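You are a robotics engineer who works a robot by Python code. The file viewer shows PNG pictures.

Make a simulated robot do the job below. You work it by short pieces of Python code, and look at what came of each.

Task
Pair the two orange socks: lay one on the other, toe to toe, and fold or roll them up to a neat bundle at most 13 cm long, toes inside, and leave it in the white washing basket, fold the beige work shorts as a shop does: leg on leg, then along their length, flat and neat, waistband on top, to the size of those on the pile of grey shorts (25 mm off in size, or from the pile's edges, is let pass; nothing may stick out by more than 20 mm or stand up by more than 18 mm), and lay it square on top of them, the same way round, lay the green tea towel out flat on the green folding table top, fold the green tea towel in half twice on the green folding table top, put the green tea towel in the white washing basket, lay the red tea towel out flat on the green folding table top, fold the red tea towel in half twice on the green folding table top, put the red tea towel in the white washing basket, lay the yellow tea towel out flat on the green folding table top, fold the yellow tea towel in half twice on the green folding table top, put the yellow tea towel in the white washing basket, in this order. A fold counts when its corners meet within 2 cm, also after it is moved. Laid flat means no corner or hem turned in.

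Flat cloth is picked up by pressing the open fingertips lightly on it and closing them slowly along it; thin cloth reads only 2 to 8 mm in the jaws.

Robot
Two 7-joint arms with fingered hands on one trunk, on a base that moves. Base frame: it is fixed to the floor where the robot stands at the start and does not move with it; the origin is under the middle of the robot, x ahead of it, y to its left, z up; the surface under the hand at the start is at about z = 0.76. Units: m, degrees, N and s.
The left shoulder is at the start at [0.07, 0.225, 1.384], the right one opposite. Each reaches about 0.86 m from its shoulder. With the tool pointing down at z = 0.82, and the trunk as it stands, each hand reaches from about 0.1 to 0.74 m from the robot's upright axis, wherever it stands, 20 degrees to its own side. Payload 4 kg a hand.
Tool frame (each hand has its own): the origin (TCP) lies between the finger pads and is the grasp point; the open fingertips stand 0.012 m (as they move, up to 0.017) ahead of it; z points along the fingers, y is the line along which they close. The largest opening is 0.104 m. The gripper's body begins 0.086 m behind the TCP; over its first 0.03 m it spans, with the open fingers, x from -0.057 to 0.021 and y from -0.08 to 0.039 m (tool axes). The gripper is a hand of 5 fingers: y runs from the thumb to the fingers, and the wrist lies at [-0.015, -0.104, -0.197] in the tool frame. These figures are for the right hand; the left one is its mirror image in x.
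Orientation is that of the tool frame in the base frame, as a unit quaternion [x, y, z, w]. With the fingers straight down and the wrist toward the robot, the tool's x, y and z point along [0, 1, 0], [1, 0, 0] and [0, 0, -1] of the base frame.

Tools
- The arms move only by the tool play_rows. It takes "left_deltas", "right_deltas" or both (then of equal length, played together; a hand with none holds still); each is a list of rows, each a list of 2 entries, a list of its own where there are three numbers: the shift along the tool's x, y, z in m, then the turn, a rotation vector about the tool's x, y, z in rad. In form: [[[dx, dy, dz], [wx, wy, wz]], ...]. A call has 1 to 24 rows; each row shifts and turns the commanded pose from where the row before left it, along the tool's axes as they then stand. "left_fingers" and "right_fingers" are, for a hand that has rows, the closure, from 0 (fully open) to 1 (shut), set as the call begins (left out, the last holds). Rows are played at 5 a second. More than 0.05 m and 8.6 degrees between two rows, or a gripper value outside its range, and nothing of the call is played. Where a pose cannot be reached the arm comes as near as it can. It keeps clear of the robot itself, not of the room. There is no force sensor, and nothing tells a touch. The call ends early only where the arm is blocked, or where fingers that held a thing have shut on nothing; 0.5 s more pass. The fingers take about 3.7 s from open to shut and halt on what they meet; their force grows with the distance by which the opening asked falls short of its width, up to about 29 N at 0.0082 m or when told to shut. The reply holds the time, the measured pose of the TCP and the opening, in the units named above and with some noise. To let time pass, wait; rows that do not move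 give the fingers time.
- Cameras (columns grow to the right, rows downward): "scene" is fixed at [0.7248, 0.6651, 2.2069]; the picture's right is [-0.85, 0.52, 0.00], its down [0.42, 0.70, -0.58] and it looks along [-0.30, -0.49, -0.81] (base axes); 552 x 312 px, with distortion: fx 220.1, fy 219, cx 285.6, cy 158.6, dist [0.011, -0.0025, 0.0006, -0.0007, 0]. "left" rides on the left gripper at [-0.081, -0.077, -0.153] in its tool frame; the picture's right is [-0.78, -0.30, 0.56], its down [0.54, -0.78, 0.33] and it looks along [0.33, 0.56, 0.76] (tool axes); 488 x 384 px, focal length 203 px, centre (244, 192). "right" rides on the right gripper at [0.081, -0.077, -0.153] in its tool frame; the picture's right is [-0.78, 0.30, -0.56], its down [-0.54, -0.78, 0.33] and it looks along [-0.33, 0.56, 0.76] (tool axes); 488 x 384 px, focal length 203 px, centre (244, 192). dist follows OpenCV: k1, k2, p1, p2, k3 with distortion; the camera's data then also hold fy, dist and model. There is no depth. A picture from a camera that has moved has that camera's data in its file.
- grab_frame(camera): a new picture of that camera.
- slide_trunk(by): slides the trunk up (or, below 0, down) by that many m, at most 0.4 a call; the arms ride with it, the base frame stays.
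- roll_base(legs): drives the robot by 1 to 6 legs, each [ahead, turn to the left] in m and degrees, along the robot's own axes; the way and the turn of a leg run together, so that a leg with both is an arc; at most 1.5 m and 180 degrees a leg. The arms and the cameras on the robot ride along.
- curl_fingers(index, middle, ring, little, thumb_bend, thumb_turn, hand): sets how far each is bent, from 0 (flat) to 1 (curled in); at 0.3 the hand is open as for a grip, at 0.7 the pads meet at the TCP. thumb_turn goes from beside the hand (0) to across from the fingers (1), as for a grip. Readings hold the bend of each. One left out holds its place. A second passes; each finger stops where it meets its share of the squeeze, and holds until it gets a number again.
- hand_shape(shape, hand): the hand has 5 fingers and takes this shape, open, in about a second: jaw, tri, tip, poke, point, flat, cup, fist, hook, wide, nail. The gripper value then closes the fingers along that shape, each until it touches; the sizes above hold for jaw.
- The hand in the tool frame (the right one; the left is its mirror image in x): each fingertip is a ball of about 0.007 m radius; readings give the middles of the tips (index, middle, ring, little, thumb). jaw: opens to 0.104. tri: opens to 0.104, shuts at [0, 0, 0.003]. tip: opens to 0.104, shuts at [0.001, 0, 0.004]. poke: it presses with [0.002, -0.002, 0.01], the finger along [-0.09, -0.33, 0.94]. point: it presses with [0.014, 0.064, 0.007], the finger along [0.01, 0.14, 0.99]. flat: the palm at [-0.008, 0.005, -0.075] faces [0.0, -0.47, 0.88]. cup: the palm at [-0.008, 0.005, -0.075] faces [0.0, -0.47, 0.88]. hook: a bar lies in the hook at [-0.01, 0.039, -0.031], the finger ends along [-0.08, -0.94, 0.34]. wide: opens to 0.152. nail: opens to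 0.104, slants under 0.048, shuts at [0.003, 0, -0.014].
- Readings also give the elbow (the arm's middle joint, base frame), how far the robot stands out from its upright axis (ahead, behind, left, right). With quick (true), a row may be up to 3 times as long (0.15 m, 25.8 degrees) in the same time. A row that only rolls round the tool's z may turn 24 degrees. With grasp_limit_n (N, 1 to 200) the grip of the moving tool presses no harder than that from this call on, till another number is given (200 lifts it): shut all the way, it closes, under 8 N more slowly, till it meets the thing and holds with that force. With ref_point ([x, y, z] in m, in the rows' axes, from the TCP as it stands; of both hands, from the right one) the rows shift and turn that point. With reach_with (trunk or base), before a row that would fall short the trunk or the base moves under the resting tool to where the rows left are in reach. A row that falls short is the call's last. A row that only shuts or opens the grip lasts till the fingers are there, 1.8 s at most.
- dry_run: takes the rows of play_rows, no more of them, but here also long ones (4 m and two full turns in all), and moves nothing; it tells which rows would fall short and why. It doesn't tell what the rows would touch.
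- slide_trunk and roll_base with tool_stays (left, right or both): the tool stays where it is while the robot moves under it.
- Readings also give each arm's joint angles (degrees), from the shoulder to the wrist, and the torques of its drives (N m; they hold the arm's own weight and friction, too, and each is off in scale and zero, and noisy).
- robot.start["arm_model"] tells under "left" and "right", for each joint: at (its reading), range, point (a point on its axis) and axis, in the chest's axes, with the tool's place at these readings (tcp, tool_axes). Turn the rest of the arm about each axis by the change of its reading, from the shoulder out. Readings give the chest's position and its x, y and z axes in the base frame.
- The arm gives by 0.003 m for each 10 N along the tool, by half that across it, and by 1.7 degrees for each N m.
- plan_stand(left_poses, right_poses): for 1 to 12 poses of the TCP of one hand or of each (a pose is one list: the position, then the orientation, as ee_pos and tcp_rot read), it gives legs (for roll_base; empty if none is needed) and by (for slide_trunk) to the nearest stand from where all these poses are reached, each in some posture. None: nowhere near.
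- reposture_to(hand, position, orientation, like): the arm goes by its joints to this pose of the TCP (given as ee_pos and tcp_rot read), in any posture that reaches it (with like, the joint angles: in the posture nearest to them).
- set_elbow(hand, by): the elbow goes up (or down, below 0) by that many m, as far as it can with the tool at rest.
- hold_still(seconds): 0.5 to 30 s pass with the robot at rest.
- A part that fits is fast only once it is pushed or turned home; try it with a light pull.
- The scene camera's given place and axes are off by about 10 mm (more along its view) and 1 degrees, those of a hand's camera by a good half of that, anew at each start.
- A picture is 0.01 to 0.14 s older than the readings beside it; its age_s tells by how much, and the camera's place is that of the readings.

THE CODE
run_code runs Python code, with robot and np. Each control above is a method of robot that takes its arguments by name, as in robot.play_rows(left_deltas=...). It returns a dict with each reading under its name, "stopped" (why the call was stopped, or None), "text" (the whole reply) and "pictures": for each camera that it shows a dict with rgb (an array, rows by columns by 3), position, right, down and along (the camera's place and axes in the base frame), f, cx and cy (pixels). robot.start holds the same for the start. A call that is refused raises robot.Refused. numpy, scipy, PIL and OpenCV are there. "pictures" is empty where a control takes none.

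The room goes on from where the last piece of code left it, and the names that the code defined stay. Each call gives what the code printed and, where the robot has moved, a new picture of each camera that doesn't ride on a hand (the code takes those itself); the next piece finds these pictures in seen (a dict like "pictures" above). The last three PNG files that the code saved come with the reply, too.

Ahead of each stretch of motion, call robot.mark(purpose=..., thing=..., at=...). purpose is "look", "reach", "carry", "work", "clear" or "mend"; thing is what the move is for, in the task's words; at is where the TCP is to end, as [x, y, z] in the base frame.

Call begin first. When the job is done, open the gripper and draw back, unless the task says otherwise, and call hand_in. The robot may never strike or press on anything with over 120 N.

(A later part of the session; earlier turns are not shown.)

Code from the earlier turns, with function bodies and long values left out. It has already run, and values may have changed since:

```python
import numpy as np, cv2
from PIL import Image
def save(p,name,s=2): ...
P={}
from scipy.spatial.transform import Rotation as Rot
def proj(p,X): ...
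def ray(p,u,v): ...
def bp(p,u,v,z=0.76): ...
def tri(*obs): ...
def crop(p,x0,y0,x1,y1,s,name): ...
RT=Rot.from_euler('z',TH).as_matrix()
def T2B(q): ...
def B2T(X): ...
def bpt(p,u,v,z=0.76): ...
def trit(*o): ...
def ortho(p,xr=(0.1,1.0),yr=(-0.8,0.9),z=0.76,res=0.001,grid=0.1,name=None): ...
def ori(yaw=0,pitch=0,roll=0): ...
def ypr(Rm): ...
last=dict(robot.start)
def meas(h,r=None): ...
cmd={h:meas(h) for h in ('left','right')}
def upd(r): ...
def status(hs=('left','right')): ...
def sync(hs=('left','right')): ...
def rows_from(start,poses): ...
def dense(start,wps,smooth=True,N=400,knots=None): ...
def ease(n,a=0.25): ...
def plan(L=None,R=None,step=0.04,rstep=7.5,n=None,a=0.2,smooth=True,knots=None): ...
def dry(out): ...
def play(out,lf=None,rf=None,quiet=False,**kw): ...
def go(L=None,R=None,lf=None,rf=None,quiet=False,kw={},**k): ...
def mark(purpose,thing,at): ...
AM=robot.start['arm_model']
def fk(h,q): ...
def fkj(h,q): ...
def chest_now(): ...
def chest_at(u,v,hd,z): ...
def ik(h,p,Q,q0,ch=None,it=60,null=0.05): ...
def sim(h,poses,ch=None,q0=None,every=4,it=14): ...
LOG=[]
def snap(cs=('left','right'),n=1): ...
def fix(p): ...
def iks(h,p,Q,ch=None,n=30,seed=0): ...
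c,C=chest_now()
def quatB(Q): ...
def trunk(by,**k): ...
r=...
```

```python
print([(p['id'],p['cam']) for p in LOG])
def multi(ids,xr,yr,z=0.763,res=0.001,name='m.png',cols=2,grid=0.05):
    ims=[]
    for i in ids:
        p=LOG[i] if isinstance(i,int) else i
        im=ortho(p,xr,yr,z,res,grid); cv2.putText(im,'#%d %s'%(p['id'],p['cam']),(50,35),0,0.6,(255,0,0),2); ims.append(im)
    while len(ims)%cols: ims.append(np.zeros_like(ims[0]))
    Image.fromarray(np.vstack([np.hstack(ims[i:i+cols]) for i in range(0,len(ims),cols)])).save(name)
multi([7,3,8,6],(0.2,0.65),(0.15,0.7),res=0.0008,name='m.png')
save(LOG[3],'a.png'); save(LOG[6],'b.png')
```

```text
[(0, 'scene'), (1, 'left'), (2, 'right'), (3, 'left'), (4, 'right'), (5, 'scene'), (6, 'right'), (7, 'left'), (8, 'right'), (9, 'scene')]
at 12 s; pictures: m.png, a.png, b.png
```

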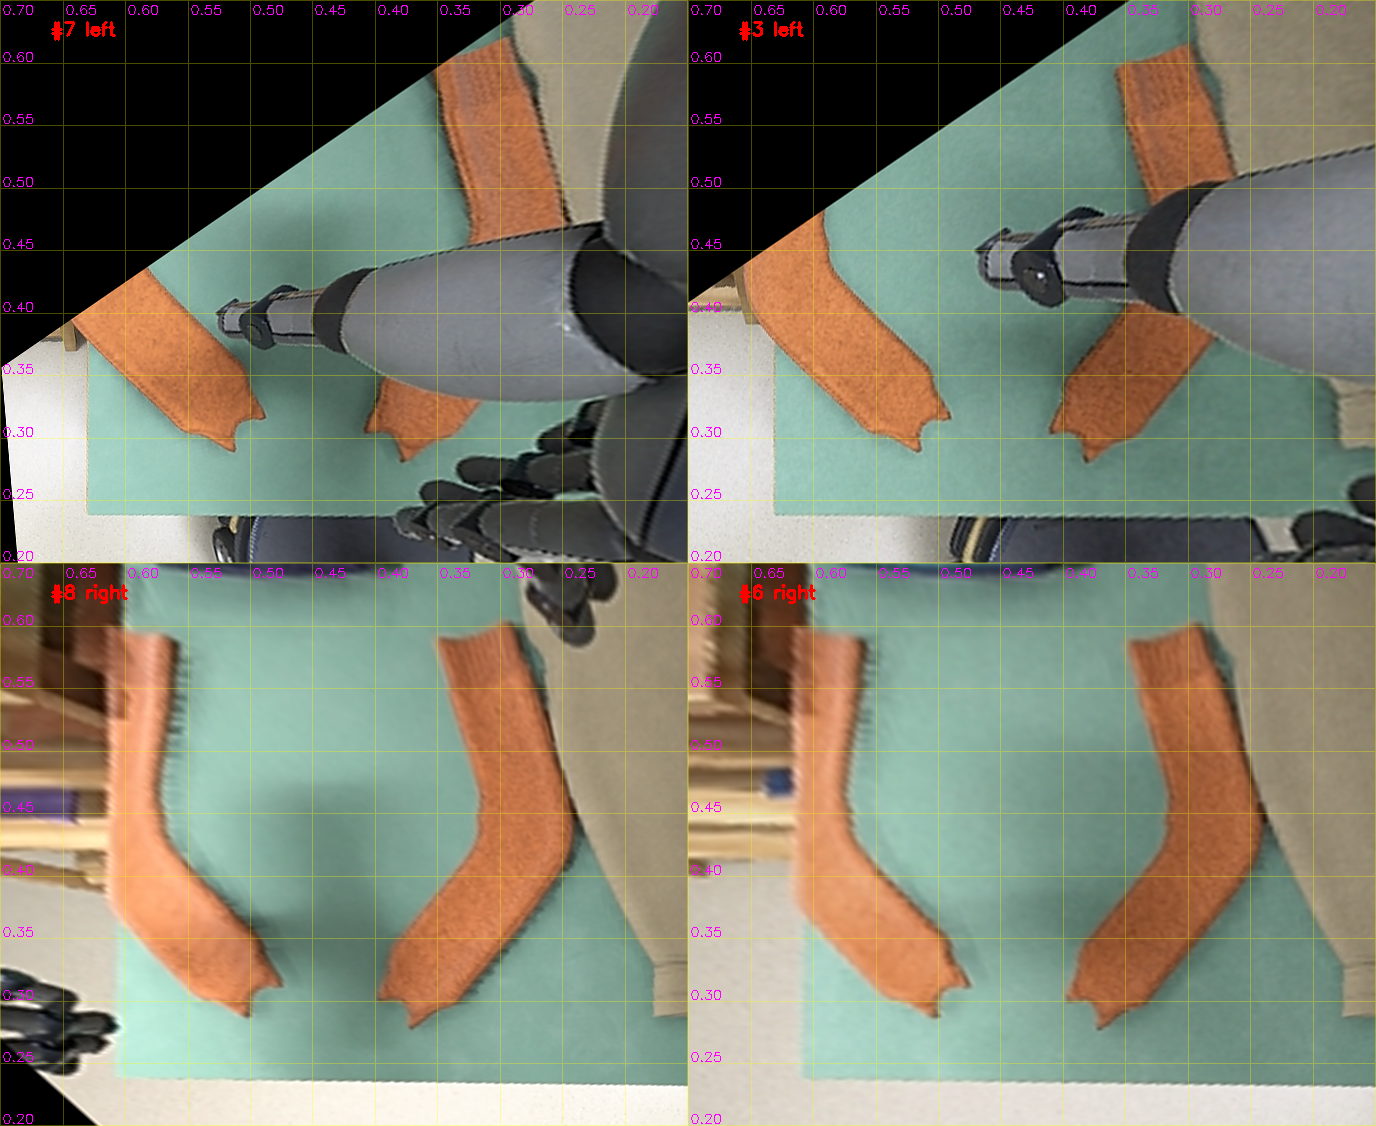

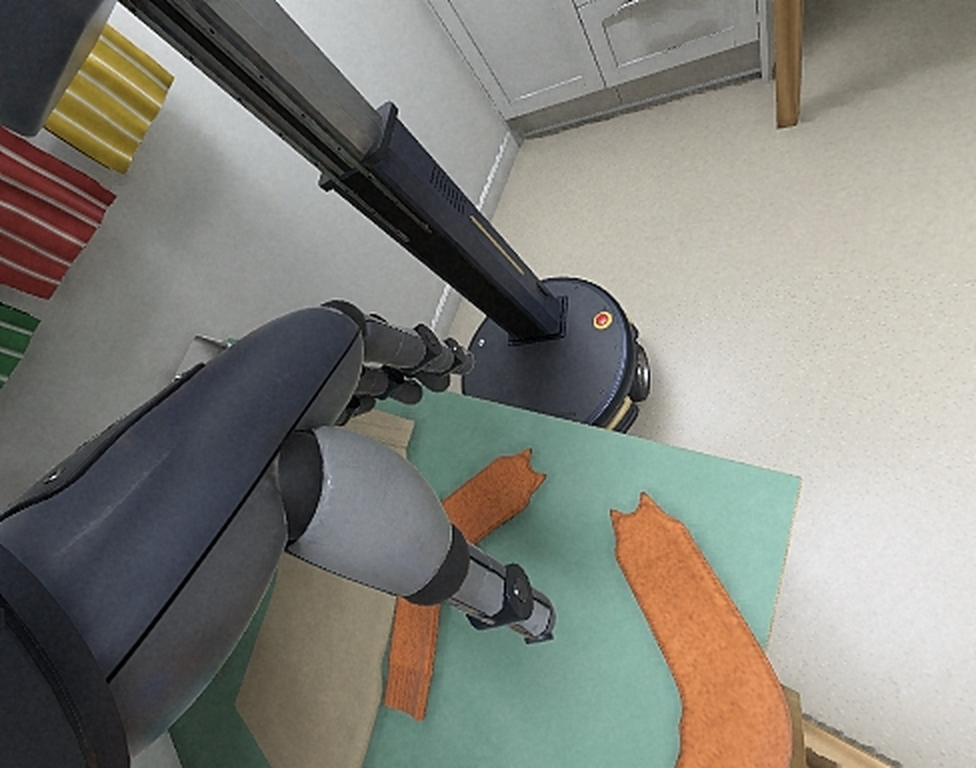

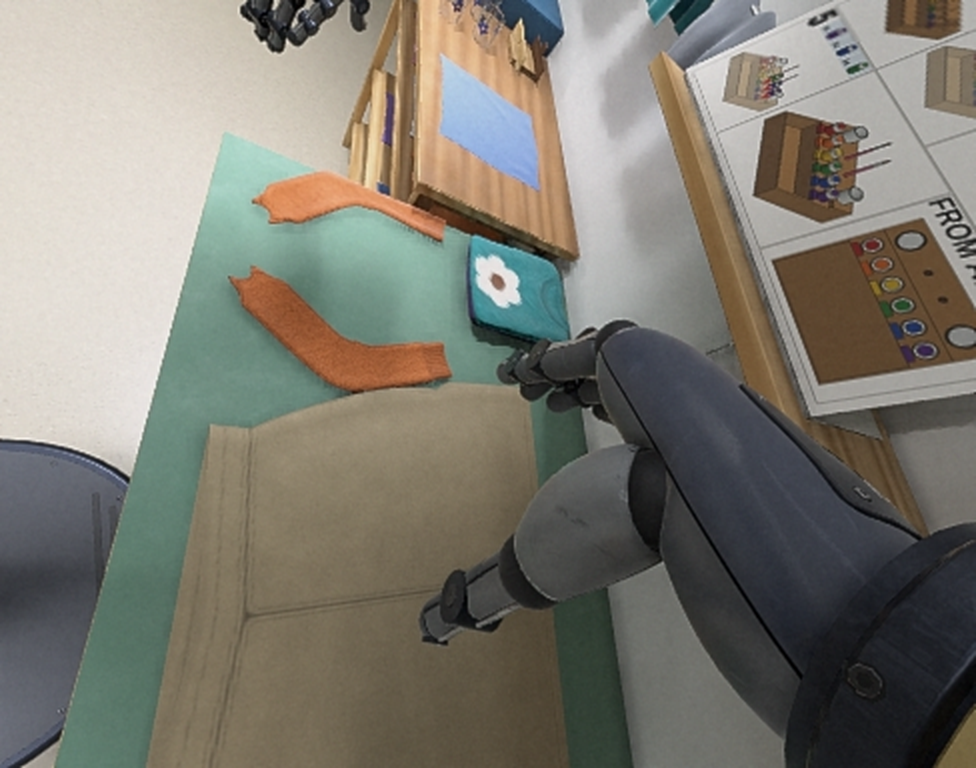

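```python
from scipy.optimize import least_squares
OBS=[]
def add(i,s,off=(0,0),**pts):
    for k,(u,v) in pts.items(): OBS.append((i,k,off[0]+u/s,off[1]+v/s))
add(7,2,tA1=(584,462),tA2=(541,488),tB1=(466,447),tB2=(450,411),corner=(808,433),cB2=(253,750))
add(3,2,tA1=(644,492),tA2=(611,510),tB1=(546,477),tB2=(530,449),corner=(800,478),cB1=(424,719),cB2=(385,706),sW=(414,421),sH=(235,704))
add(8,2,tA1=(267,112),tA2=(290,141),tB1=(270,187),tB2=(240,198),corner=(235,32),cB1=(495,298),cB2=(505,341),cA1=(487,184),sW=(217,379),sM=(268,637),sHi=(630,609))
add(6,2,tA1=(251,200),tA2=(270,222),tB1=(252,265),tB2=(229,277),corner=(224,132),cB1=(443,343),cB2=(451,377),cA1=(444,241),sW=(211,425),sM=(247,616))
add(1,2,tA1=(530,682),tA2=(538,666),tB1=(577,672),tB2=(595,688),corner=(486,710),cB1=(572,510),cB2=(596,497),sW=(709,683),sM=(841,631),sH=(579,423),sHi=(709,383),sHiR=(753,369),sHR=(951,307))
add(2,2,cB1=(110,218),cB2=(143,237),sW=(8,371),sM=(150,430),sH=(216,208),sHi=(306,299),sHiR=(332,322),sHR=(411,401),sWR=(206,527),cornerR=(366,711))
add(0,7,(190,150),tA1=(860,659),tA2=(824,638),tB1=(803,549),tB2=(814,514),corner=(958,770),cB1=(497,590),cB2=(467,540),cA1=(554,833),sW=(737,333),sM=(628,192),sWR=(627,44))
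CAL={c:np.zeros(6) for c in ('left','right','scene')}
def fixed(p,x):
    r=p['raw']; A=np.stack([r['right'],r['down'],r['along']],1); U,_,Vt=np.linalg.svd(A); A=U@Vt
    A2=A@cv2.Rodrigues(np.array(x[3:],float))[0]
    return dict(position=r['position']+A@x[:3],right=A2[:,0],down=A2[:,1],along=A2[:,2])
def fix(p): p.update(fixed(p,CAL[p['cam']]))
ZPRI={}  # name -> (z, sigma)
def ba(verbose=True):
    names=sorted({o[1] for o in OBS}); cams=['left','right','scene']
    X0=[]
    for n in names:
        ob=[(LOG[o[0]],o[2],o[3]) for o in OBS if o[1]==n]
        X0.append(bp(*ob[0],z=ZPRI[n][0]) if n in ZPRI else tri(*ob)[0])
    def res(x):
        cal={c:x[6*i:6*i+6] for i,c in enumerate(cams)}; X=x[19:].reshape(-1,3); dz=x[18]; out=[]
        ps={i:{**LOG[i],**fixed(LOG[i],cal[LOG[i]['cam']])} for i in {o[0] for o in OBS}}
        for i,n,u,v in OBS: out+=list((proj(ps[i],X[names.index(n)])-[u,v])/0.5)
        for c in cams:
            s=(0.007,0.012) if c=='scene' else (0.0035,0.007)
            out+=list(cal[c][:3]/s[0])+list(cal[c][3:]/s[1])
        for n in names:
            if n in ZPRI: out.append((X[names.index(n),2]-ZPRI[n][0]-dz)/ZPRI[n][1])
        out.append(dz/DZS)
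        return np.nan_to_num(np.array(out),nan=100)
    s=least_squares(res,np.r_[np.concatenate([CAL[c] for c in cams]),0,np.ravel(X0)],loss='soft_l1',x_scale=0.01)
    for i,c in enumerate(cams): CAL[c]=s.x[6*i:6*i+6]
    for p in LOG: fix(p)
    r=s.fun[:2*len(OBS)]*0.5
    if verbose:
        print('rms px',r.std(),'max',np.abs(r).max(),'dz',s.x[18]); 
        for c in cams: print(c,(CAL[c][:3]*1000).round(1),np.degrees(CAL[c][3:]).round(2))
    return {n:B2T(X) for n,X in zip(names,s.x[19:].reshape(-1,3))}
DZS=0.01
for n in {o[1] for o in OBS}: ZPRI[n]=(0.76,0.0005) if n.startswith('corner') else (0.764,0.003)
PT=ba()
for n in PT: print(n,PT[n])
for c,i in (('left',7),('right',8)):
    p=LOG[i]; t,Q=p['tool']; print(c,proj(p,T2B(t+p['tips']@Q.T))*2)
```

```text
rms px 3.502121449894746 max 28.307966059247747 dz 0.00519601165055863
left [-1.5 -1.1 10.5] [ 0.1  -0.27  0.1 ]
right [ 1.1 -6.8  1. ] [ 0.31  0.22 -0.17]
scene [-3.1 -3.1  2.1] [ 0.19 -0.66  0.47]
cA1 [0.5884 0.5684 0.7725]
cB1 [0.5841 0.3569 0.7714]
cB2 [0.6036 0.3002 0.7701]
corner [0.2388 0.6205 0.7649]
cornerR [ 0.2297 -0.6577  0.7652]
sH [0.6678 0.1986 0.8715]
sHR [ 0.7712 -0.3208  0.7693]
sHi [0.7584 0.0214 0.7906]
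sHiR [ 0.7701 -0.0475  0.7694]
sM [ 0.3528 -0.0134  0.7693]
sW [0.2902 0.1818 0.7738]
sWR [ 0.2949 -0.2069  0.7695]
tA1 [0.2868 0.5097 0.7689]
tA2 [0.3131 0.4844 0.7678]
tB1 [0.3027 0.407  0.7673]
tB2 [0.279  0.3777 0.7689]
left [[470.2601 364.0478]
 [447.1094 380.7332]
 [418.0398 394.0978]
 [372.2468 402.9285]
 [546.8025 621.3653]]
right [[507.193  376.2826]
 [529.4403 391.5582]
 [557.0616 405.7298]
 [601.4899 414.4779]
 [435.5587 619.6164]]
at 12 s; pictures: none, as the robot has not moved
```

```python
OBS=[(i,{(3,'sH'):'sHi',(8,'sHi'):'sHiR'}.get((i,n),n),u,v) for i,n,u,v in OBS]
for c in CAL: CAL[c]=np.zeros(6)
for p in LOG: fix(p)
PT=ba()
for n in PT: print(n,PT[n])
for i,n,u,v in OBS:
    e=proj(LOG[i],T2B(PT[n]))-[u,v]
    if np.abs(e).max()>0.9: print('  res',i,n,e)
def tipsim(p,name,box):
    t,Q=p['tool']; s=8; x0,y0,x1,y1=box
    im=np.array(Image.fromarray(p['rgb']).crop(box).resize(((x1-x0)*s,(y1-y0)*s),Image.BICUBIC))
    for X in T2B(t+p['tips']@Q.T):
        uv=(proj(p,X)-[x0,y0])*s; rr=0.007*p['f']/((X-p['position'])@p['along'])*s
        cv2.circle(im,tuple(int(a) for a in uv),int(rr),(255,0,0),1)
    Image.fromarray(im).save(name)
tipsim(LOG[7],'a.png',(170,160,300,335)); tipsim(LOG[8],'b.png',(195,160,325,335))
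```

```text
rms px 0.3616210506749486 max 1.322295851036472 dz 0.0036206567904125556
left [-1.8 -0.8 11.9] [ 0.1  -0.18  0.12]
right [ 0.5 -6.3  0.3] [ 0.23  0.28 -0.12]
scene [-3.3 -3.1  2.5] [ 0.19 -0.64  0.53]
cA1 [0.5892 0.5678 0.7717]
cB1 [0.5844 0.3563 0.7702]
cB2 [0.6035 0.2994 0.7688]
corner [0.239  0.6199 0.7634]
cornerR [ 0.2279 -0.659   0.7636]
sH [0.7683 0.3028 0.7682]
sHR [ 0.7711 -0.3216  0.7674]
sHi [0.7671 0.0292 0.7675]
sHiR [ 0.7702 -0.0478  0.7675]
sM [ 0.3524 -0.0143  0.768 ]
sW [0.2899 0.1816 0.7724]
sWR [ 0.294  -0.2075  0.768 ]
tA1 [0.287  0.5093 0.7682]
tA2 [0.3132 0.484  0.7671]
tB1 [0.3028 0.4067 0.7664]
tB2 [0.279  0.3775 0.768 ]
  res 3 cB1 [-0.3708  1.1876]
  res 8 corner [-0.461  -1.2744]
  res 8 cB1 [-1.3223  0.2546]
  res 8 cB2 [ 0.4333 -1.2835]
  res 6 cA1 [-0.9814 -0.1813]
at 12 s; pictures: a.png, b.png
```

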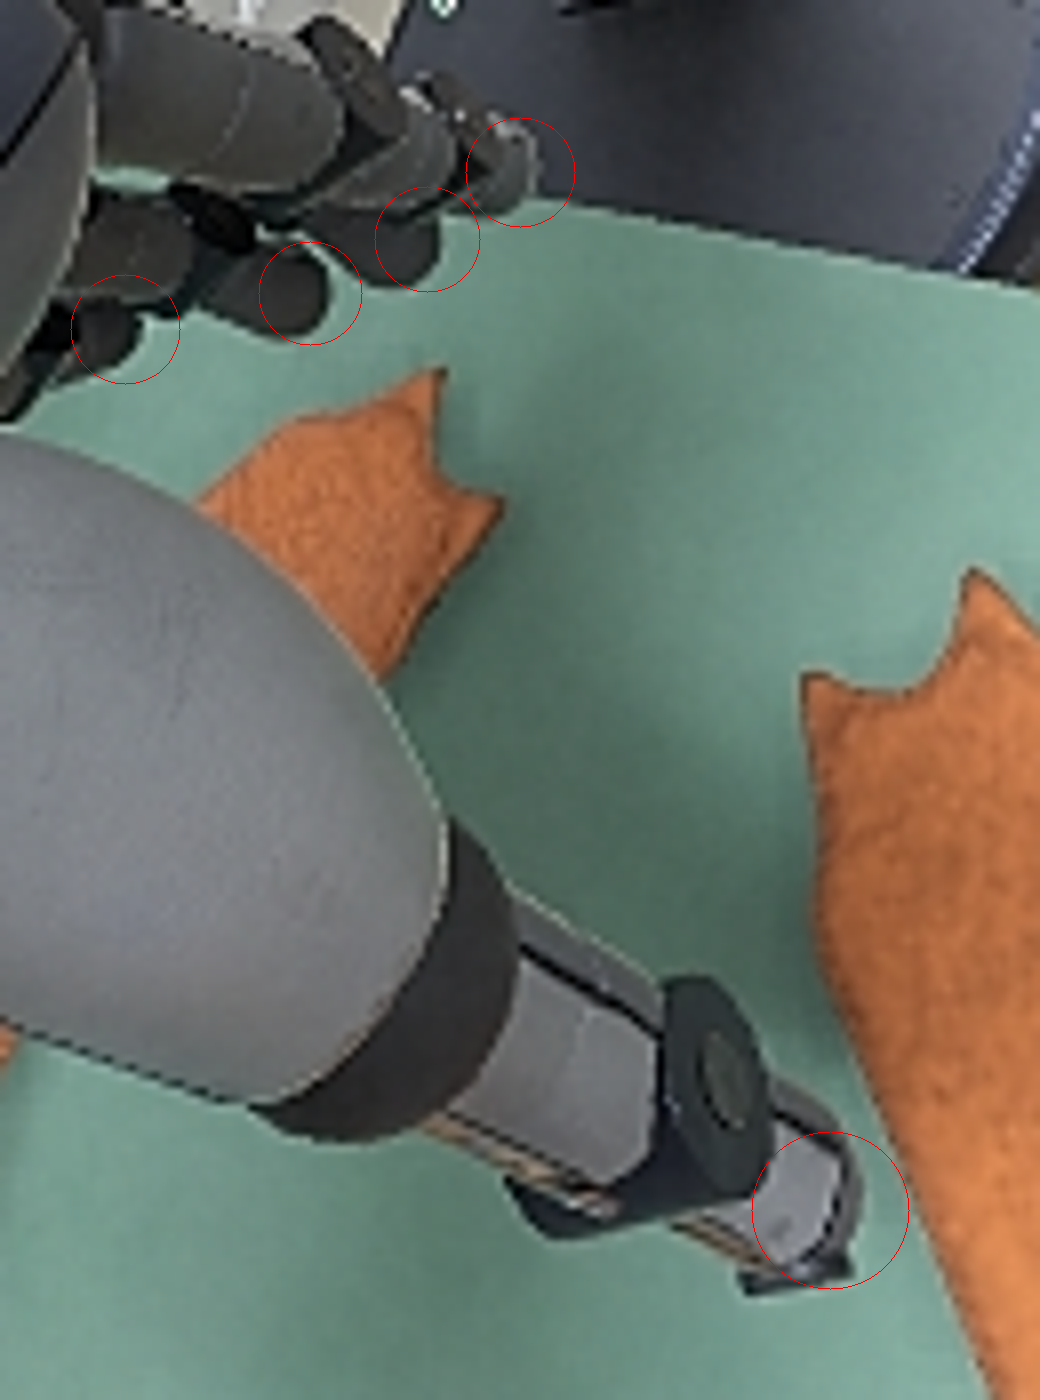

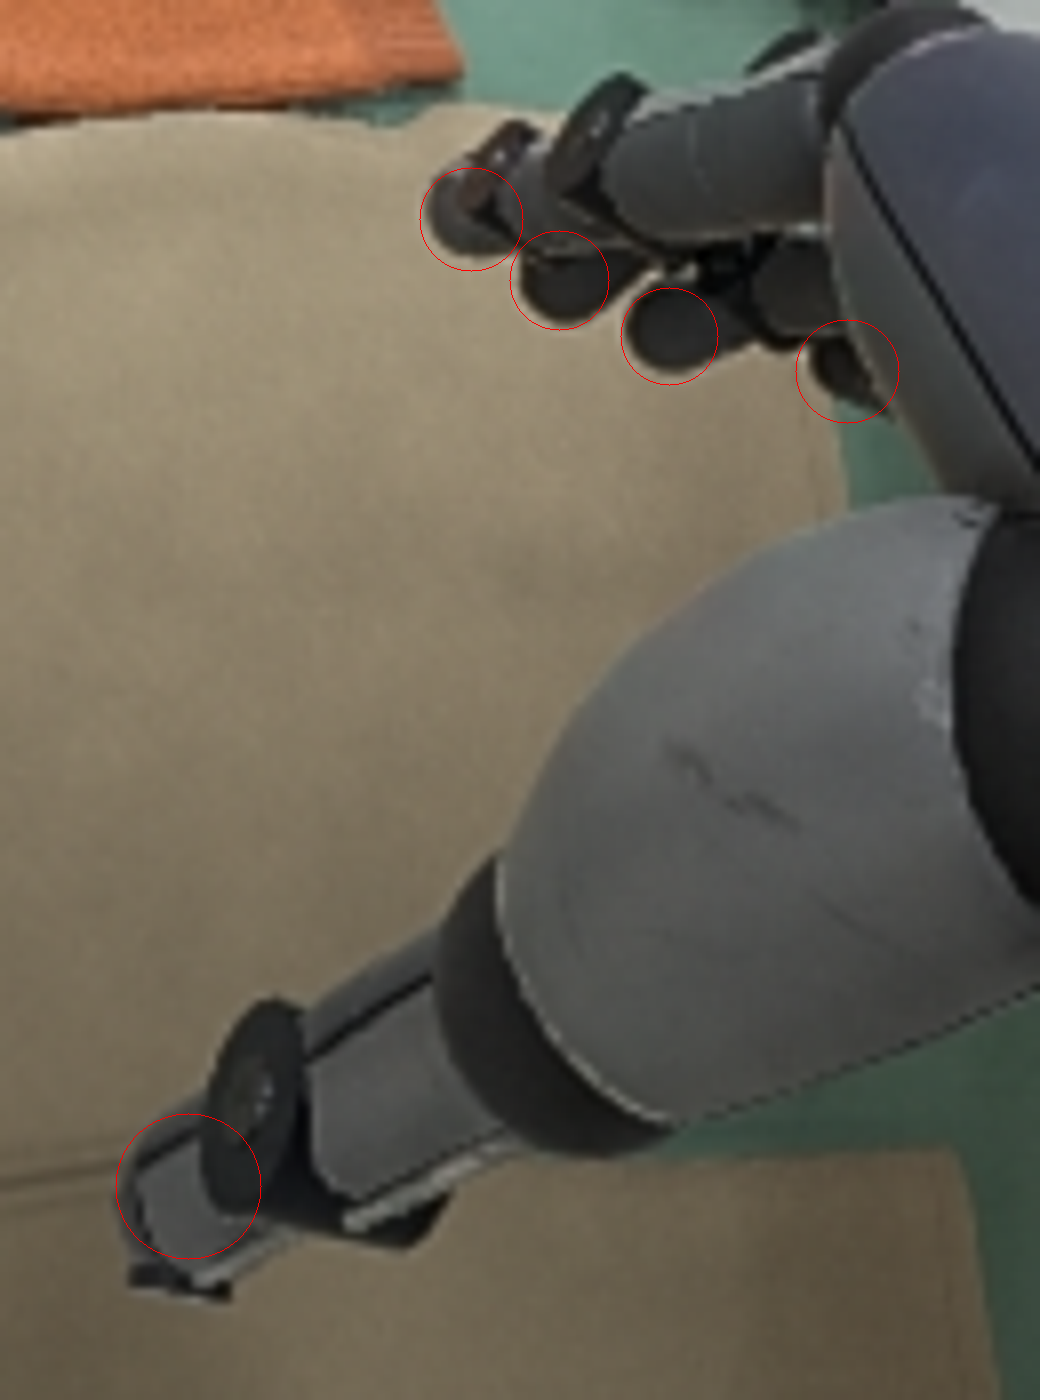

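```python
TIPOBS=[]
for k,(u,v),s in [(0,(492,170),.6),(1,(397,243),.5),(2,(287,294),.5),(4,(790,1205),1.5)]: TIPOBS.append((7,k,170+u/8,160+v/8,s))
for k,(u,v),s in [(0,(472,211),.5),(1,(565,278),.5),(2,(673,329),.5),(4,(192,1205),1.5)]: TIPOBS.append((8,k,195+u/8,160+v/8,s))
def ba(verbose=True):
    names=sorted({o[1] for o in OBS}); cams=['left','right','scene']
    X0=[]
    for n in names:
        ob=[(LOG[o[0]],o[2],o[3]) for o in OBS if o[1]==n]
        X0.append(bp(*ob[0],z=ZPRI[n][0]) if n in ZPRI else tri(*ob)[0])
    def res(x):
        cal={c:x[6*i:6*i+6] for i,c in enumerate(cams)}; X=x[19:].reshape(-1,3); dz=x[18]; out=[]
        ps={i:{**LOG[i],**fixed(LOG[i],cal[LOG[i]['cam']])} for i in {o[0] for o in OBS+TIPOBS}}
        for i,n,u,v in OBS: out+=list((proj(ps[i],X[names.index(n)])-[u,v])/0.5)
        for i,k,u,v,s in TIPOBS:
            t,Q=ps[i]['tool']; out+=list((proj(ps[i],T2B(t+Q@ps[i]['tips'][k]))-[u,v])/s)
        for c in cams:
            s=(0.007,0.012) if c=='scene' else (0.004,0.007)
            out+=list(cal[c][:3]/s[0])+list(cal[c][3:]/s[1])
        for n in names:
            if n in ZPRI: out.append((X[names.index(n),2]-ZPRI[n][0]-dz)/ZPRI[n][1])
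        out.append(dz/DZS)
        return np.nan_to_num(np.array(out),nan=100)
    s=least_squares(res,np.r_[np.concatenate([CAL[c] for c in cams]),0,np.ravel(X0)],loss='soft_l1',x_scale=0.01)
    for i,c in enumerate(cams): CAL[c]=s.x[6*i:6*i+6]
    for p in LOG: fix(p)
    r=s.fun[:2*len(OBS)]*0.5
    if verbose:
        print('rms px',r.std(),'max',np.abs(r).max(),'dz',s.x[18],'tips',s.fun[2*len(OBS):2*len(OBS)+2*len(TIPOBS)].round(1)); 
        for c in cams: print(c,(CAL[c][:3]*1000).round(1),np.degrees(CAL[c][3:]).round(2))
    return {n:B2T(X) for n,X in zip(names,s.x[19:].reshape(-1,3))}
PT=ba()
for n in PT: print(n,PT[n])
multi([7,3,8,9],(0.2,0.65),(0.15,0.7),z=0.767,res=0.0008,name='m.png')
```

```text
rms px 0.3765260344072873 max 1.4798566714074468 dz 0.001597732442831575 tips [ 0.4  0.3  1.2 -1.  -0.4 -0.2  0.1  0.5  0.7  0.7 -0.3 -0.7  0.4  0.8 -0.1 -1.7]
left [ 2.4 -0.7 12.2] [ 0.08 -0.42  0.17]
right [ 0.2 -5.1  1.3] [ 0.35  0.24 -0.16]
scene [-3.  -2.9  1.3] [ 0.15 -0.65  0.46]
cA1 [0.5894 0.5694 0.77  ]
cB1 [0.5844 0.3574 0.7681]
cB2 [0.6039 0.3004 0.7669]
corner [0.2382 0.6216 0.7613]
cornerR [ 0.2293 -0.6592  0.7616]
sH [0.7685 0.3043 0.7663]
sHR [ 0.7713 -0.3204  0.7654]
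sHi [0.7677 0.0299 0.7669]
sHiR [ 0.7705 -0.0471  0.7661]
sM [ 0.3529 -0.0144  0.7663]
sW [0.2899 0.1818 0.7703]
sWR [ 0.2945 -0.2074  0.7659]
tA1 [0.2863 0.5109 0.7657]
tA2 [0.3126 0.4855 0.7644]
tB1 [0.3024 0.4078 0.7638]
tB2 [0.2786 0.3784 0.7655]
at 12 s; pictures: m.png
```

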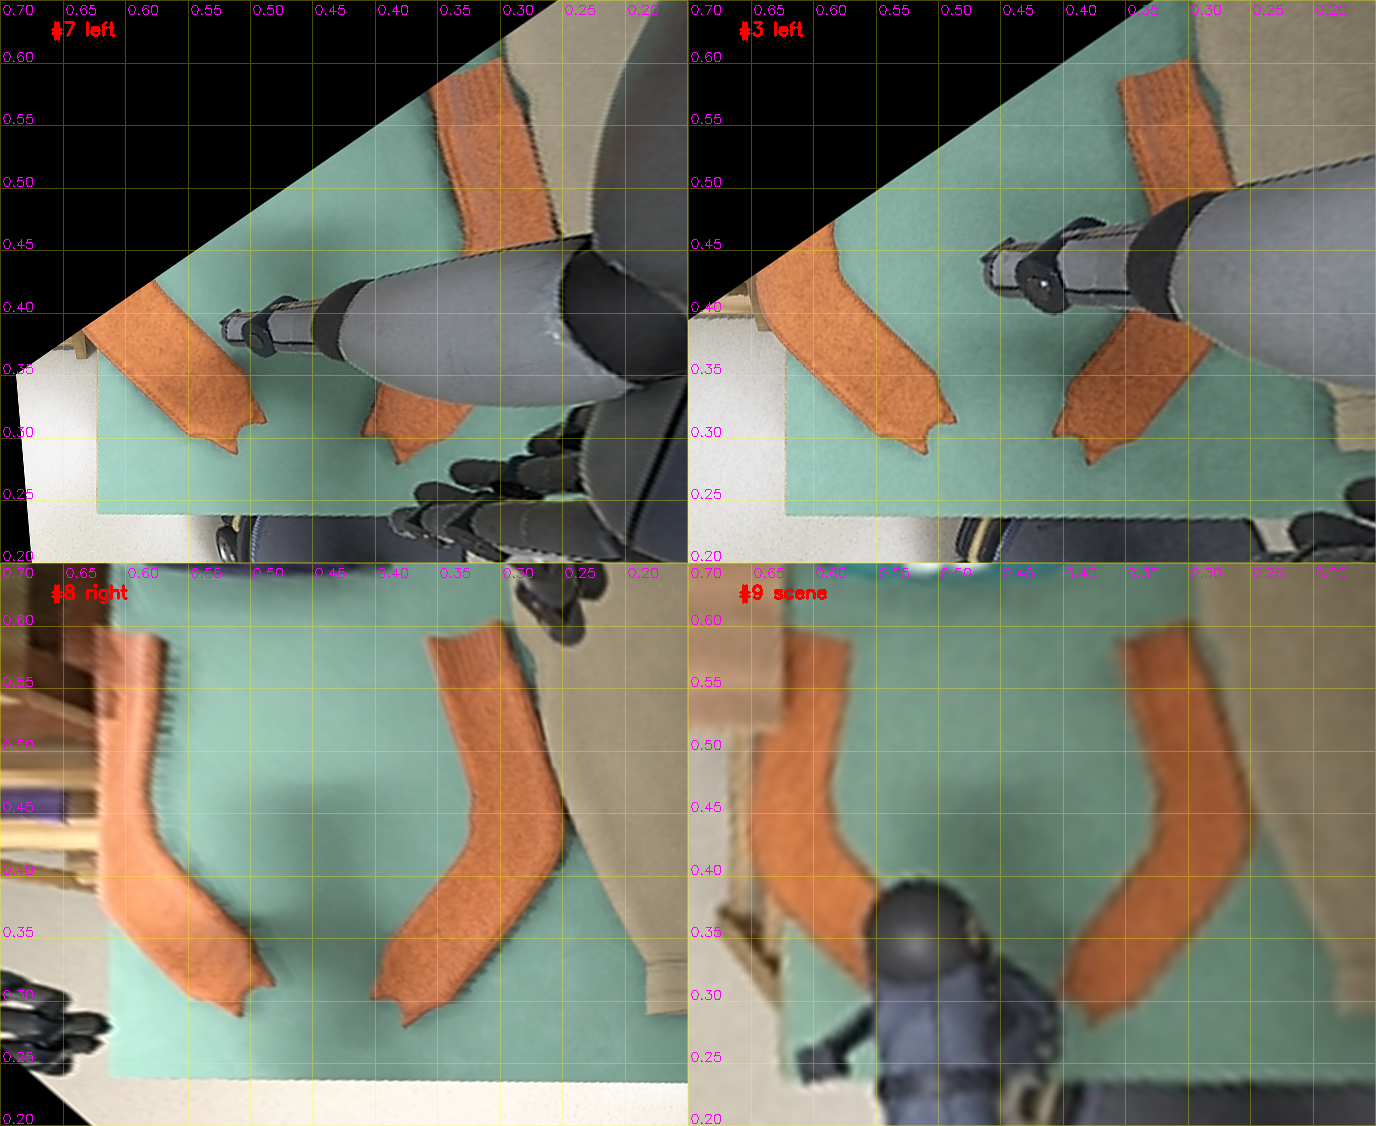

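```python
ZT=0.7615
def force(h,base=None):
    q=last[h+'_joint angles']; p,Rm,pts,J=fkj(h,q); c,C=chest_now()
    tau=np.array(last[h+'_joint torques'])-(base if base is not None else 0)
    return C@np.linalg.lstsq(J[:3].T,tau,rcond=None)[0]
def tips(h):
    t,Q=meas(h); return t+np.array(last[h+'_fingertips'])@Q.T
def hinfo(h):
    print(h,'tips tool',np.array(last[h+'_fingertips']).round(4).tolist(),'bend',last[h+'_bend'],'\n   tip bottom z',(tips(h)[:,2]-0.007).round(4),'tau',last[h+'_joint torques'])
gA=np.array([0.305,0.506])+0.034*np.array([np.cos(np.radians(44)),np.sin(np.radians(44))]); print(gA)
mark('reach','orange sock',[*gA,0.779])
go(L=[([*gA,0.83],ori(-136)),([*gA,0.790],ori(-136))],lf=0.6,n=9)
hinfo('left'); tau0=np.array(last['left_joint torques'])
snap(); save(P['left'],'left.png')
```

```text
[0.3295 0.5296]
left T [0.3293 0.5289 0.789 ] ypr [-136.     0.1   -0.2] err mm [-0.2 -0.7 -1. ] gap 0.0408 elbow [0.146 0.516 1.123] q [60.6, 49.8, -85.7, 52.7, 104.9, -96.2, -150.5]
 t 14.3 base [0.002, -0.0018, 0.4] chest [0.0002 0.0001 1.2339] stopped None
left tips tool [[-0.0063, 0.028, 0.0031], [0.0112, 0.0275, 0.004], [0.0271, 0.0287, -0.0005], [0.0431, 0.0304, -0.0119], [-0.0006, -0.0296, 0.003]] bend [0.54, 0.54, 0.54, 0.54, 0.54, 1.0] 
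   tip bottom z [0.779  0.778  0.7825 0.7938 0.7789] tau [14.58, 5.81, 4.77, -0.02, 0.31, -0.63, -0.01]
at 14 s; pictures: scene, left.png
```

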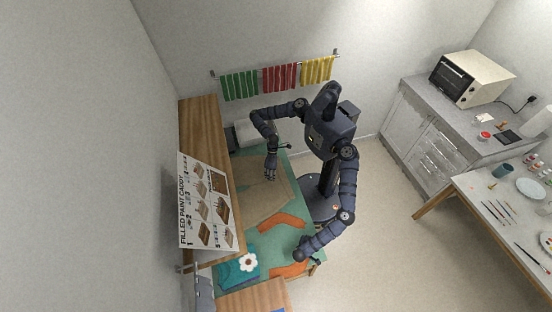

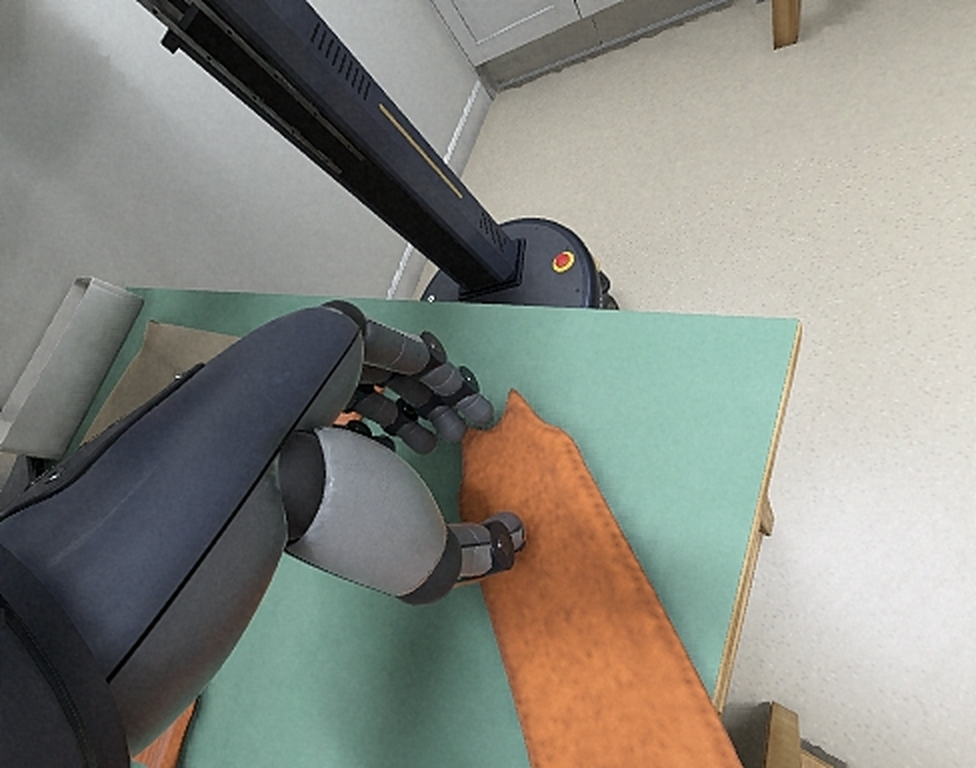

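```python
for z in (0.777,0.7745,0.772,0.770):
    go(L=[([*gA,z],None)],n=2,quiet=True)
    F=force('left',tau0); print(z,meas('left')[0],F.round(1),last['left_joint torques'],(tips('left')[:,2]-0.007).round(4),last['left_finger_gap'])
    if abs(F[2])>4: break
```

```text
0.777 [0.3297 0.5295 0.7766] [0.5 0.2 0.3] [14.97, 5.69, 4.91, -0.2, 0.31, -0.64, 0.03] [0.7665 0.7656 0.7701 0.7815 0.7666] 0.0408
0.7745 [0.3293 0.5292 0.7739] [0.6 0.4 0.4] [15.29, 5.57, 4.57, -0.42, 0.32, -0.72, 0.07] [0.7638 0.7629 0.7674 0.7788 0.7639] 0.0408
0.772 [0.3297 0.5291 0.7729] [ 0.3 -0.2 -2. ] [13.99, 5.35, 4.41, 0.05, 0.26, -0.39, -0.01] [0.7628 0.7619 0.7664 0.7778 0.7629] 0.0412
0.77 [0.3299 0.529  0.7725] [ 0.  -0.2 -4.9] [12.83, 5.34, 3.69, 0.4, 0.21, 0.14, 0.01] [0.7622 0.7615 0.766  0.7774 0.7625] 0.0428
at 17 s; pictures: scene
```

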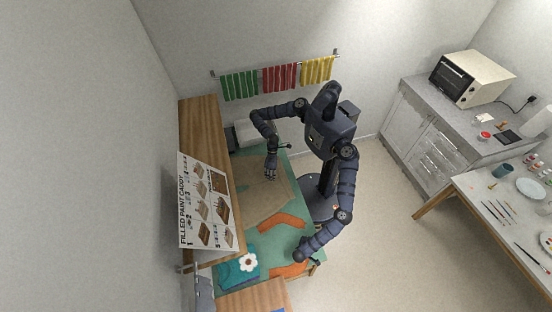

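```python
def grip(lf=None,rf=None,n=9,**kw):
    out={h:[cmd[h]]*n for h,f in (('left',lf),('right',rf)) if f is not None}
    return play(out,lf,rf,quiet=True,**kw)
grip(lf=1.0,n=9); status(['left']); hinfo('left'); print(force('left',tau0))
snap(); crop(P['left'],160,140,340,320,5,'a.png')
mark('carry','orange sock',[0.29,0.385,0.78])
go(L=[([gA[0]+0.005,gA[1]+0.005,0.83],None)],n=5); hinfo('left')
snap(); crop(P['left'],130,120,400,384,4,'b.png'); crop(P['right'],80,0,300,200,5,'c.png')
```

```text
left T [0.3307 0.5297 0.7718] ypr [-135.9   -0.2   -0.1] err mm [1.3 0.1 1.8] gap 0.0 elbow [0.155 0.509 1.116] q [60.0, 47.6, -87.6, 48.5, 105.8, -94.3, -153.0]
 t 21.2 base [0.002, -0.0018, 0.4] chest [-0.     -0.0002  1.2344] stopped None
left tips tool [[-0.0052, -0.0002, 0.0037], [0.0126, -0.003, 0.003], [0.0269, 0.0005, 0.0012], [0.0434, 0.002, -0.0119], [0.0012, -0.0136, 0.0023]] bend [0.71, 0.72, 0.72, 0.72, 0.64, 1.0] 
   tip bottom z [0.7611 0.7618 0.7635 0.7766 0.7625] tau [12.49, 4.99, 3.48, 0.4, 0.4, -0.57, 0.01]
[-1.4222 -1.6237 -3.7933]
left T [0.3345 0.5342 0.8299] ypr [-136.     0.1   -0.2] err mm [ 0.1 -0.4 -0.1] gap 0.0 elbow [0.14  0.526 1.143] q [64.4, 52.5, -85.3, 56.6, 105.5, -99.9, -148.0]
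 t 22.7 base [0.002, -0.0018, 0.4] chest [0.0003 0.0002 1.2344] stopped None
left tips tool [[-0.0061, 0.0013, 0.0031], [0.0126, -0.003, 0.003], [0.0269, 0.0005, 0.0012], [0.0434, 0.002, -0.0119], [-0.0002, -0.013, 0.0019]] bend [0.71, 0.72, 0.72, 0.72, 0.65, 1.0] 
   tip bottom z [0.8198 0.8199 0.8216 0.8347 0.821 ] tau [15.74, 5.82, 5.16, 0.63, 0.42, -0.69, 0.05]
at 23 s; pictures: scene, a.png, b.png, c.png
```

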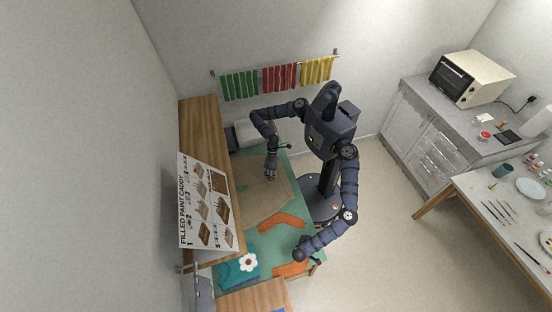

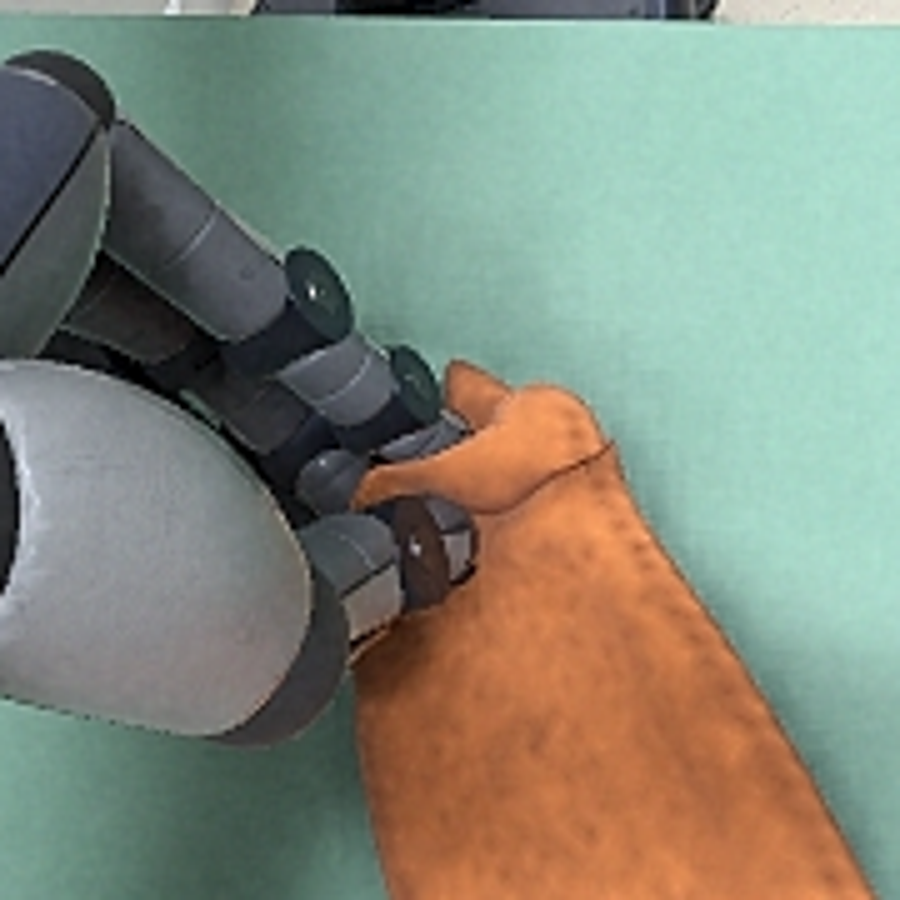

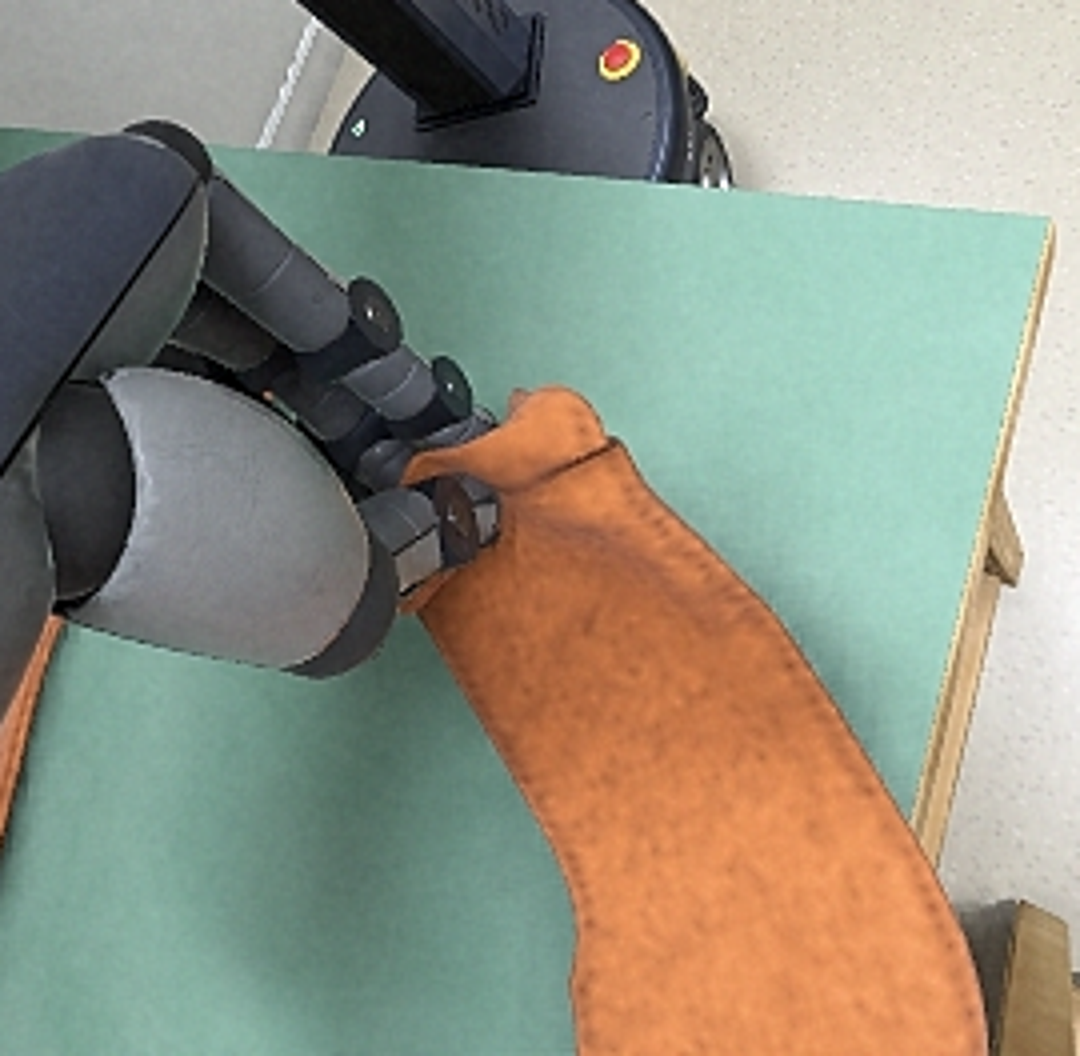

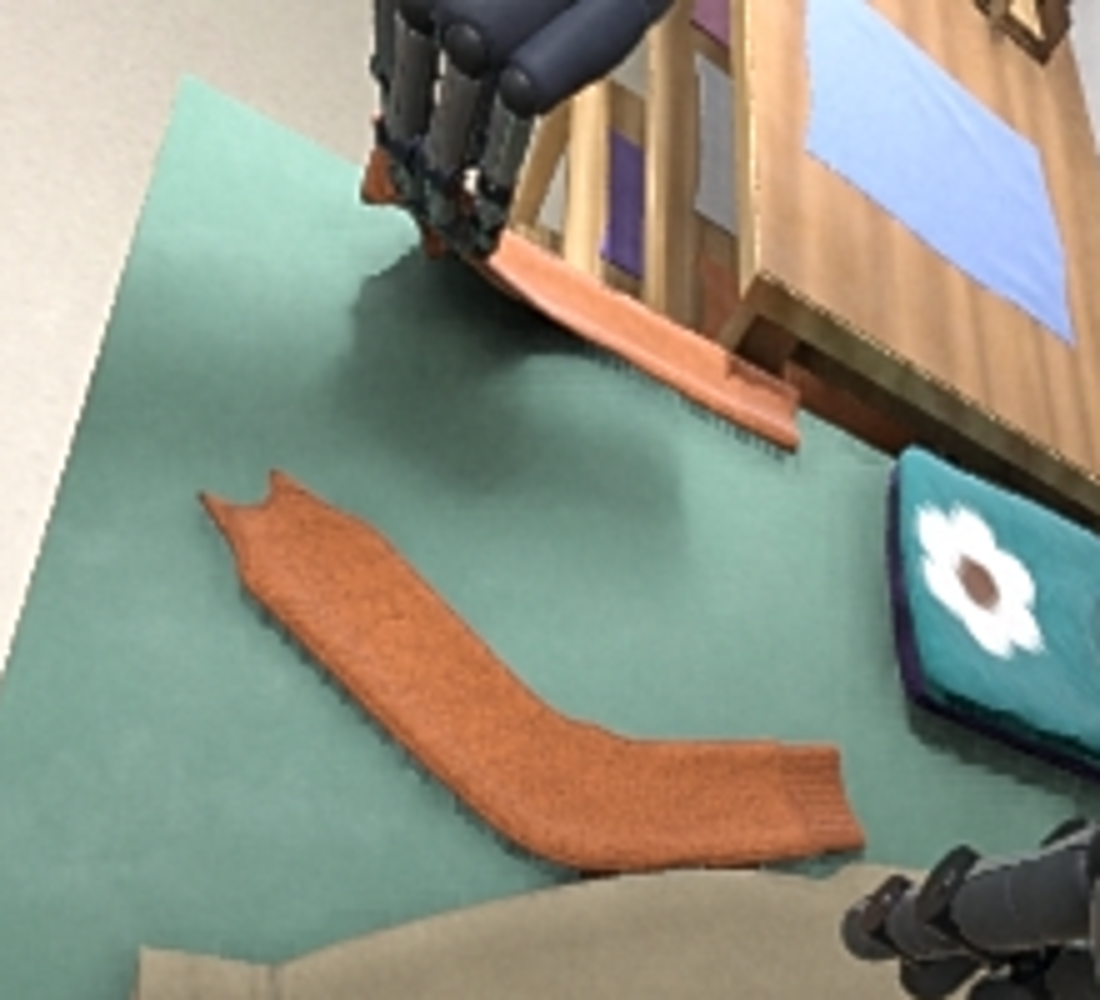

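```python
o=plan(L=[([0.41,0.53,0.99],ori(-105)),([0.50,0.44,1.105],ori(-50,12)),([0.565,0.335,1.105],ori(-15,20))],step=0.03,rstep=7,a=0.25)
print(len(o['left'])); r=dry(o)
if 'every row' in r['text']:
    play(o)
    snap(('left','right','scene')); save(P['left'],'left.png'); save(P['right'],'right.png')
```

```text
29
every row is in reach
left fingertips at the last pose, as now bent (base frame): [[0.629, 0.179, 1.102], [0.634, 0.196, 1.101], [0.644, 0.208, 1.104], [0.649, 0.223, 1.117], [0.62, 0.191, 1.098]]
left T [0.5649 0.3347 1.1048] ypr [-15.4  20.    0.1] err mm [-0.1 -0.3 -0.2] gap 0.0 elbow [0.137 0.542 1.233] q [89.0, 57.0, -85.2, 103.7, 68.0, -40.4, 26.9]
 t 30.6 base [0.002, -0.0018, 0.4] chest [0.0002 0.     1.2343] stopped None
at 31 s; pictures: scene, left.png, right.png
```

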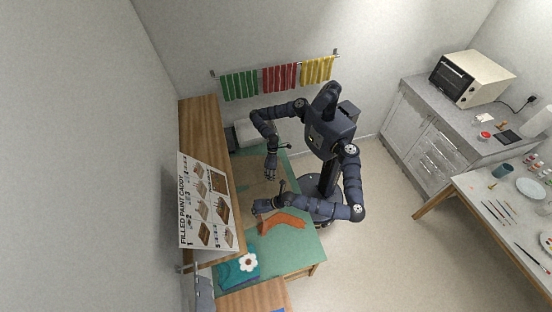

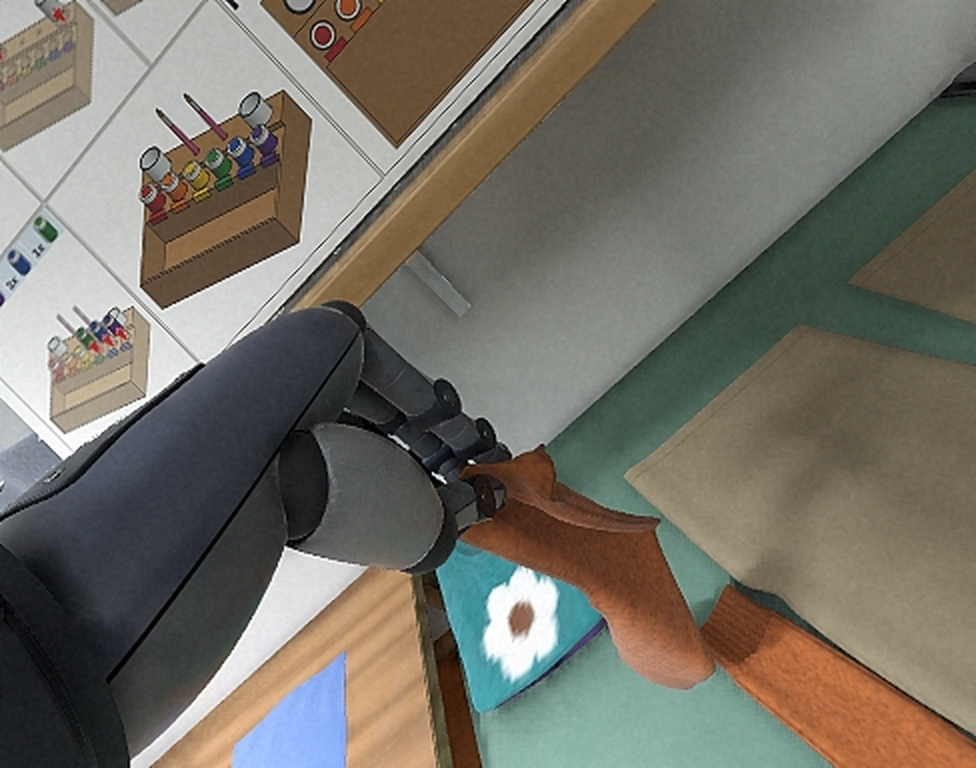

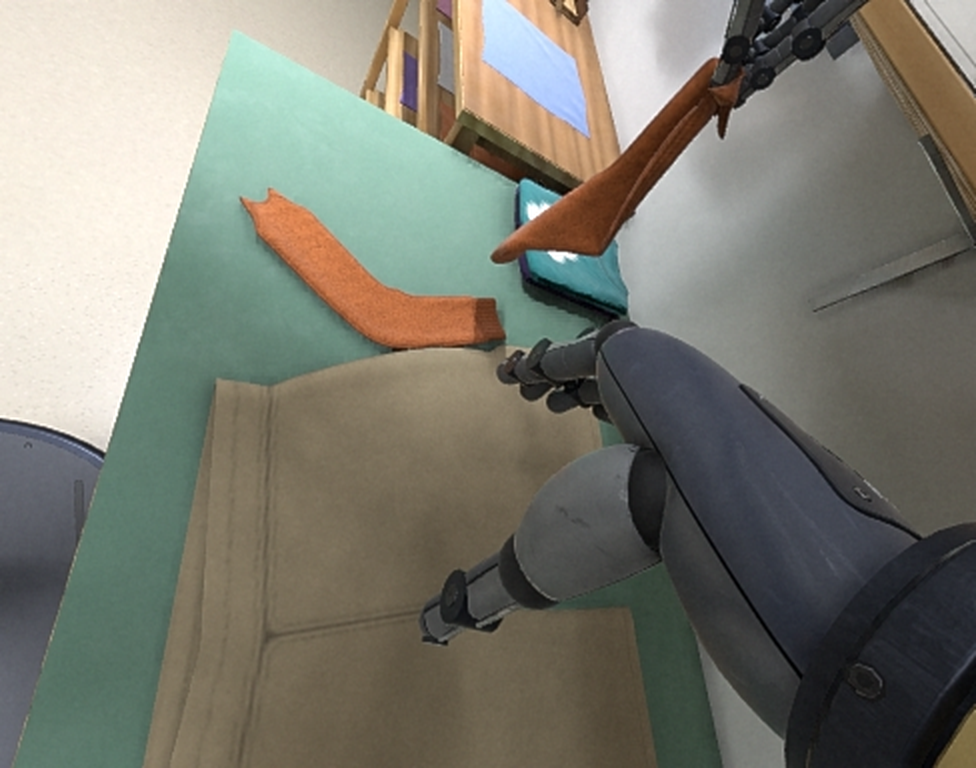

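```python
crop(P['left'],220,200,380,360,6,'a.png'); crop(P['right'],230,10,390,170,6,'b.png'); crop(P['scene'],235,180,315,250,12,'c.png')
L_,R_=P['left'],P['right']
print('heel',trit((L_,659/2,522/2),(R_,602/2,253/2)))
print('cuff',trit((L_,690/2,686/2),(R_,494/2,260/2)))
print('cuff',trit((L_,714/2,668/2),(R_,500/2,263/2)))
```

```text
heel (array([0.5838, 0.301 , 0.9548]), [0.0009, 0.0009])
cuff (array([0.5485, 0.3704, 0.8233]), [0.0012, 0.0012])
cuff (array([0.5396, 0.3443, 0.8479]), [0.0006, 0.0006])
at 31 s; pictures: a.png, b.png, c.png
```

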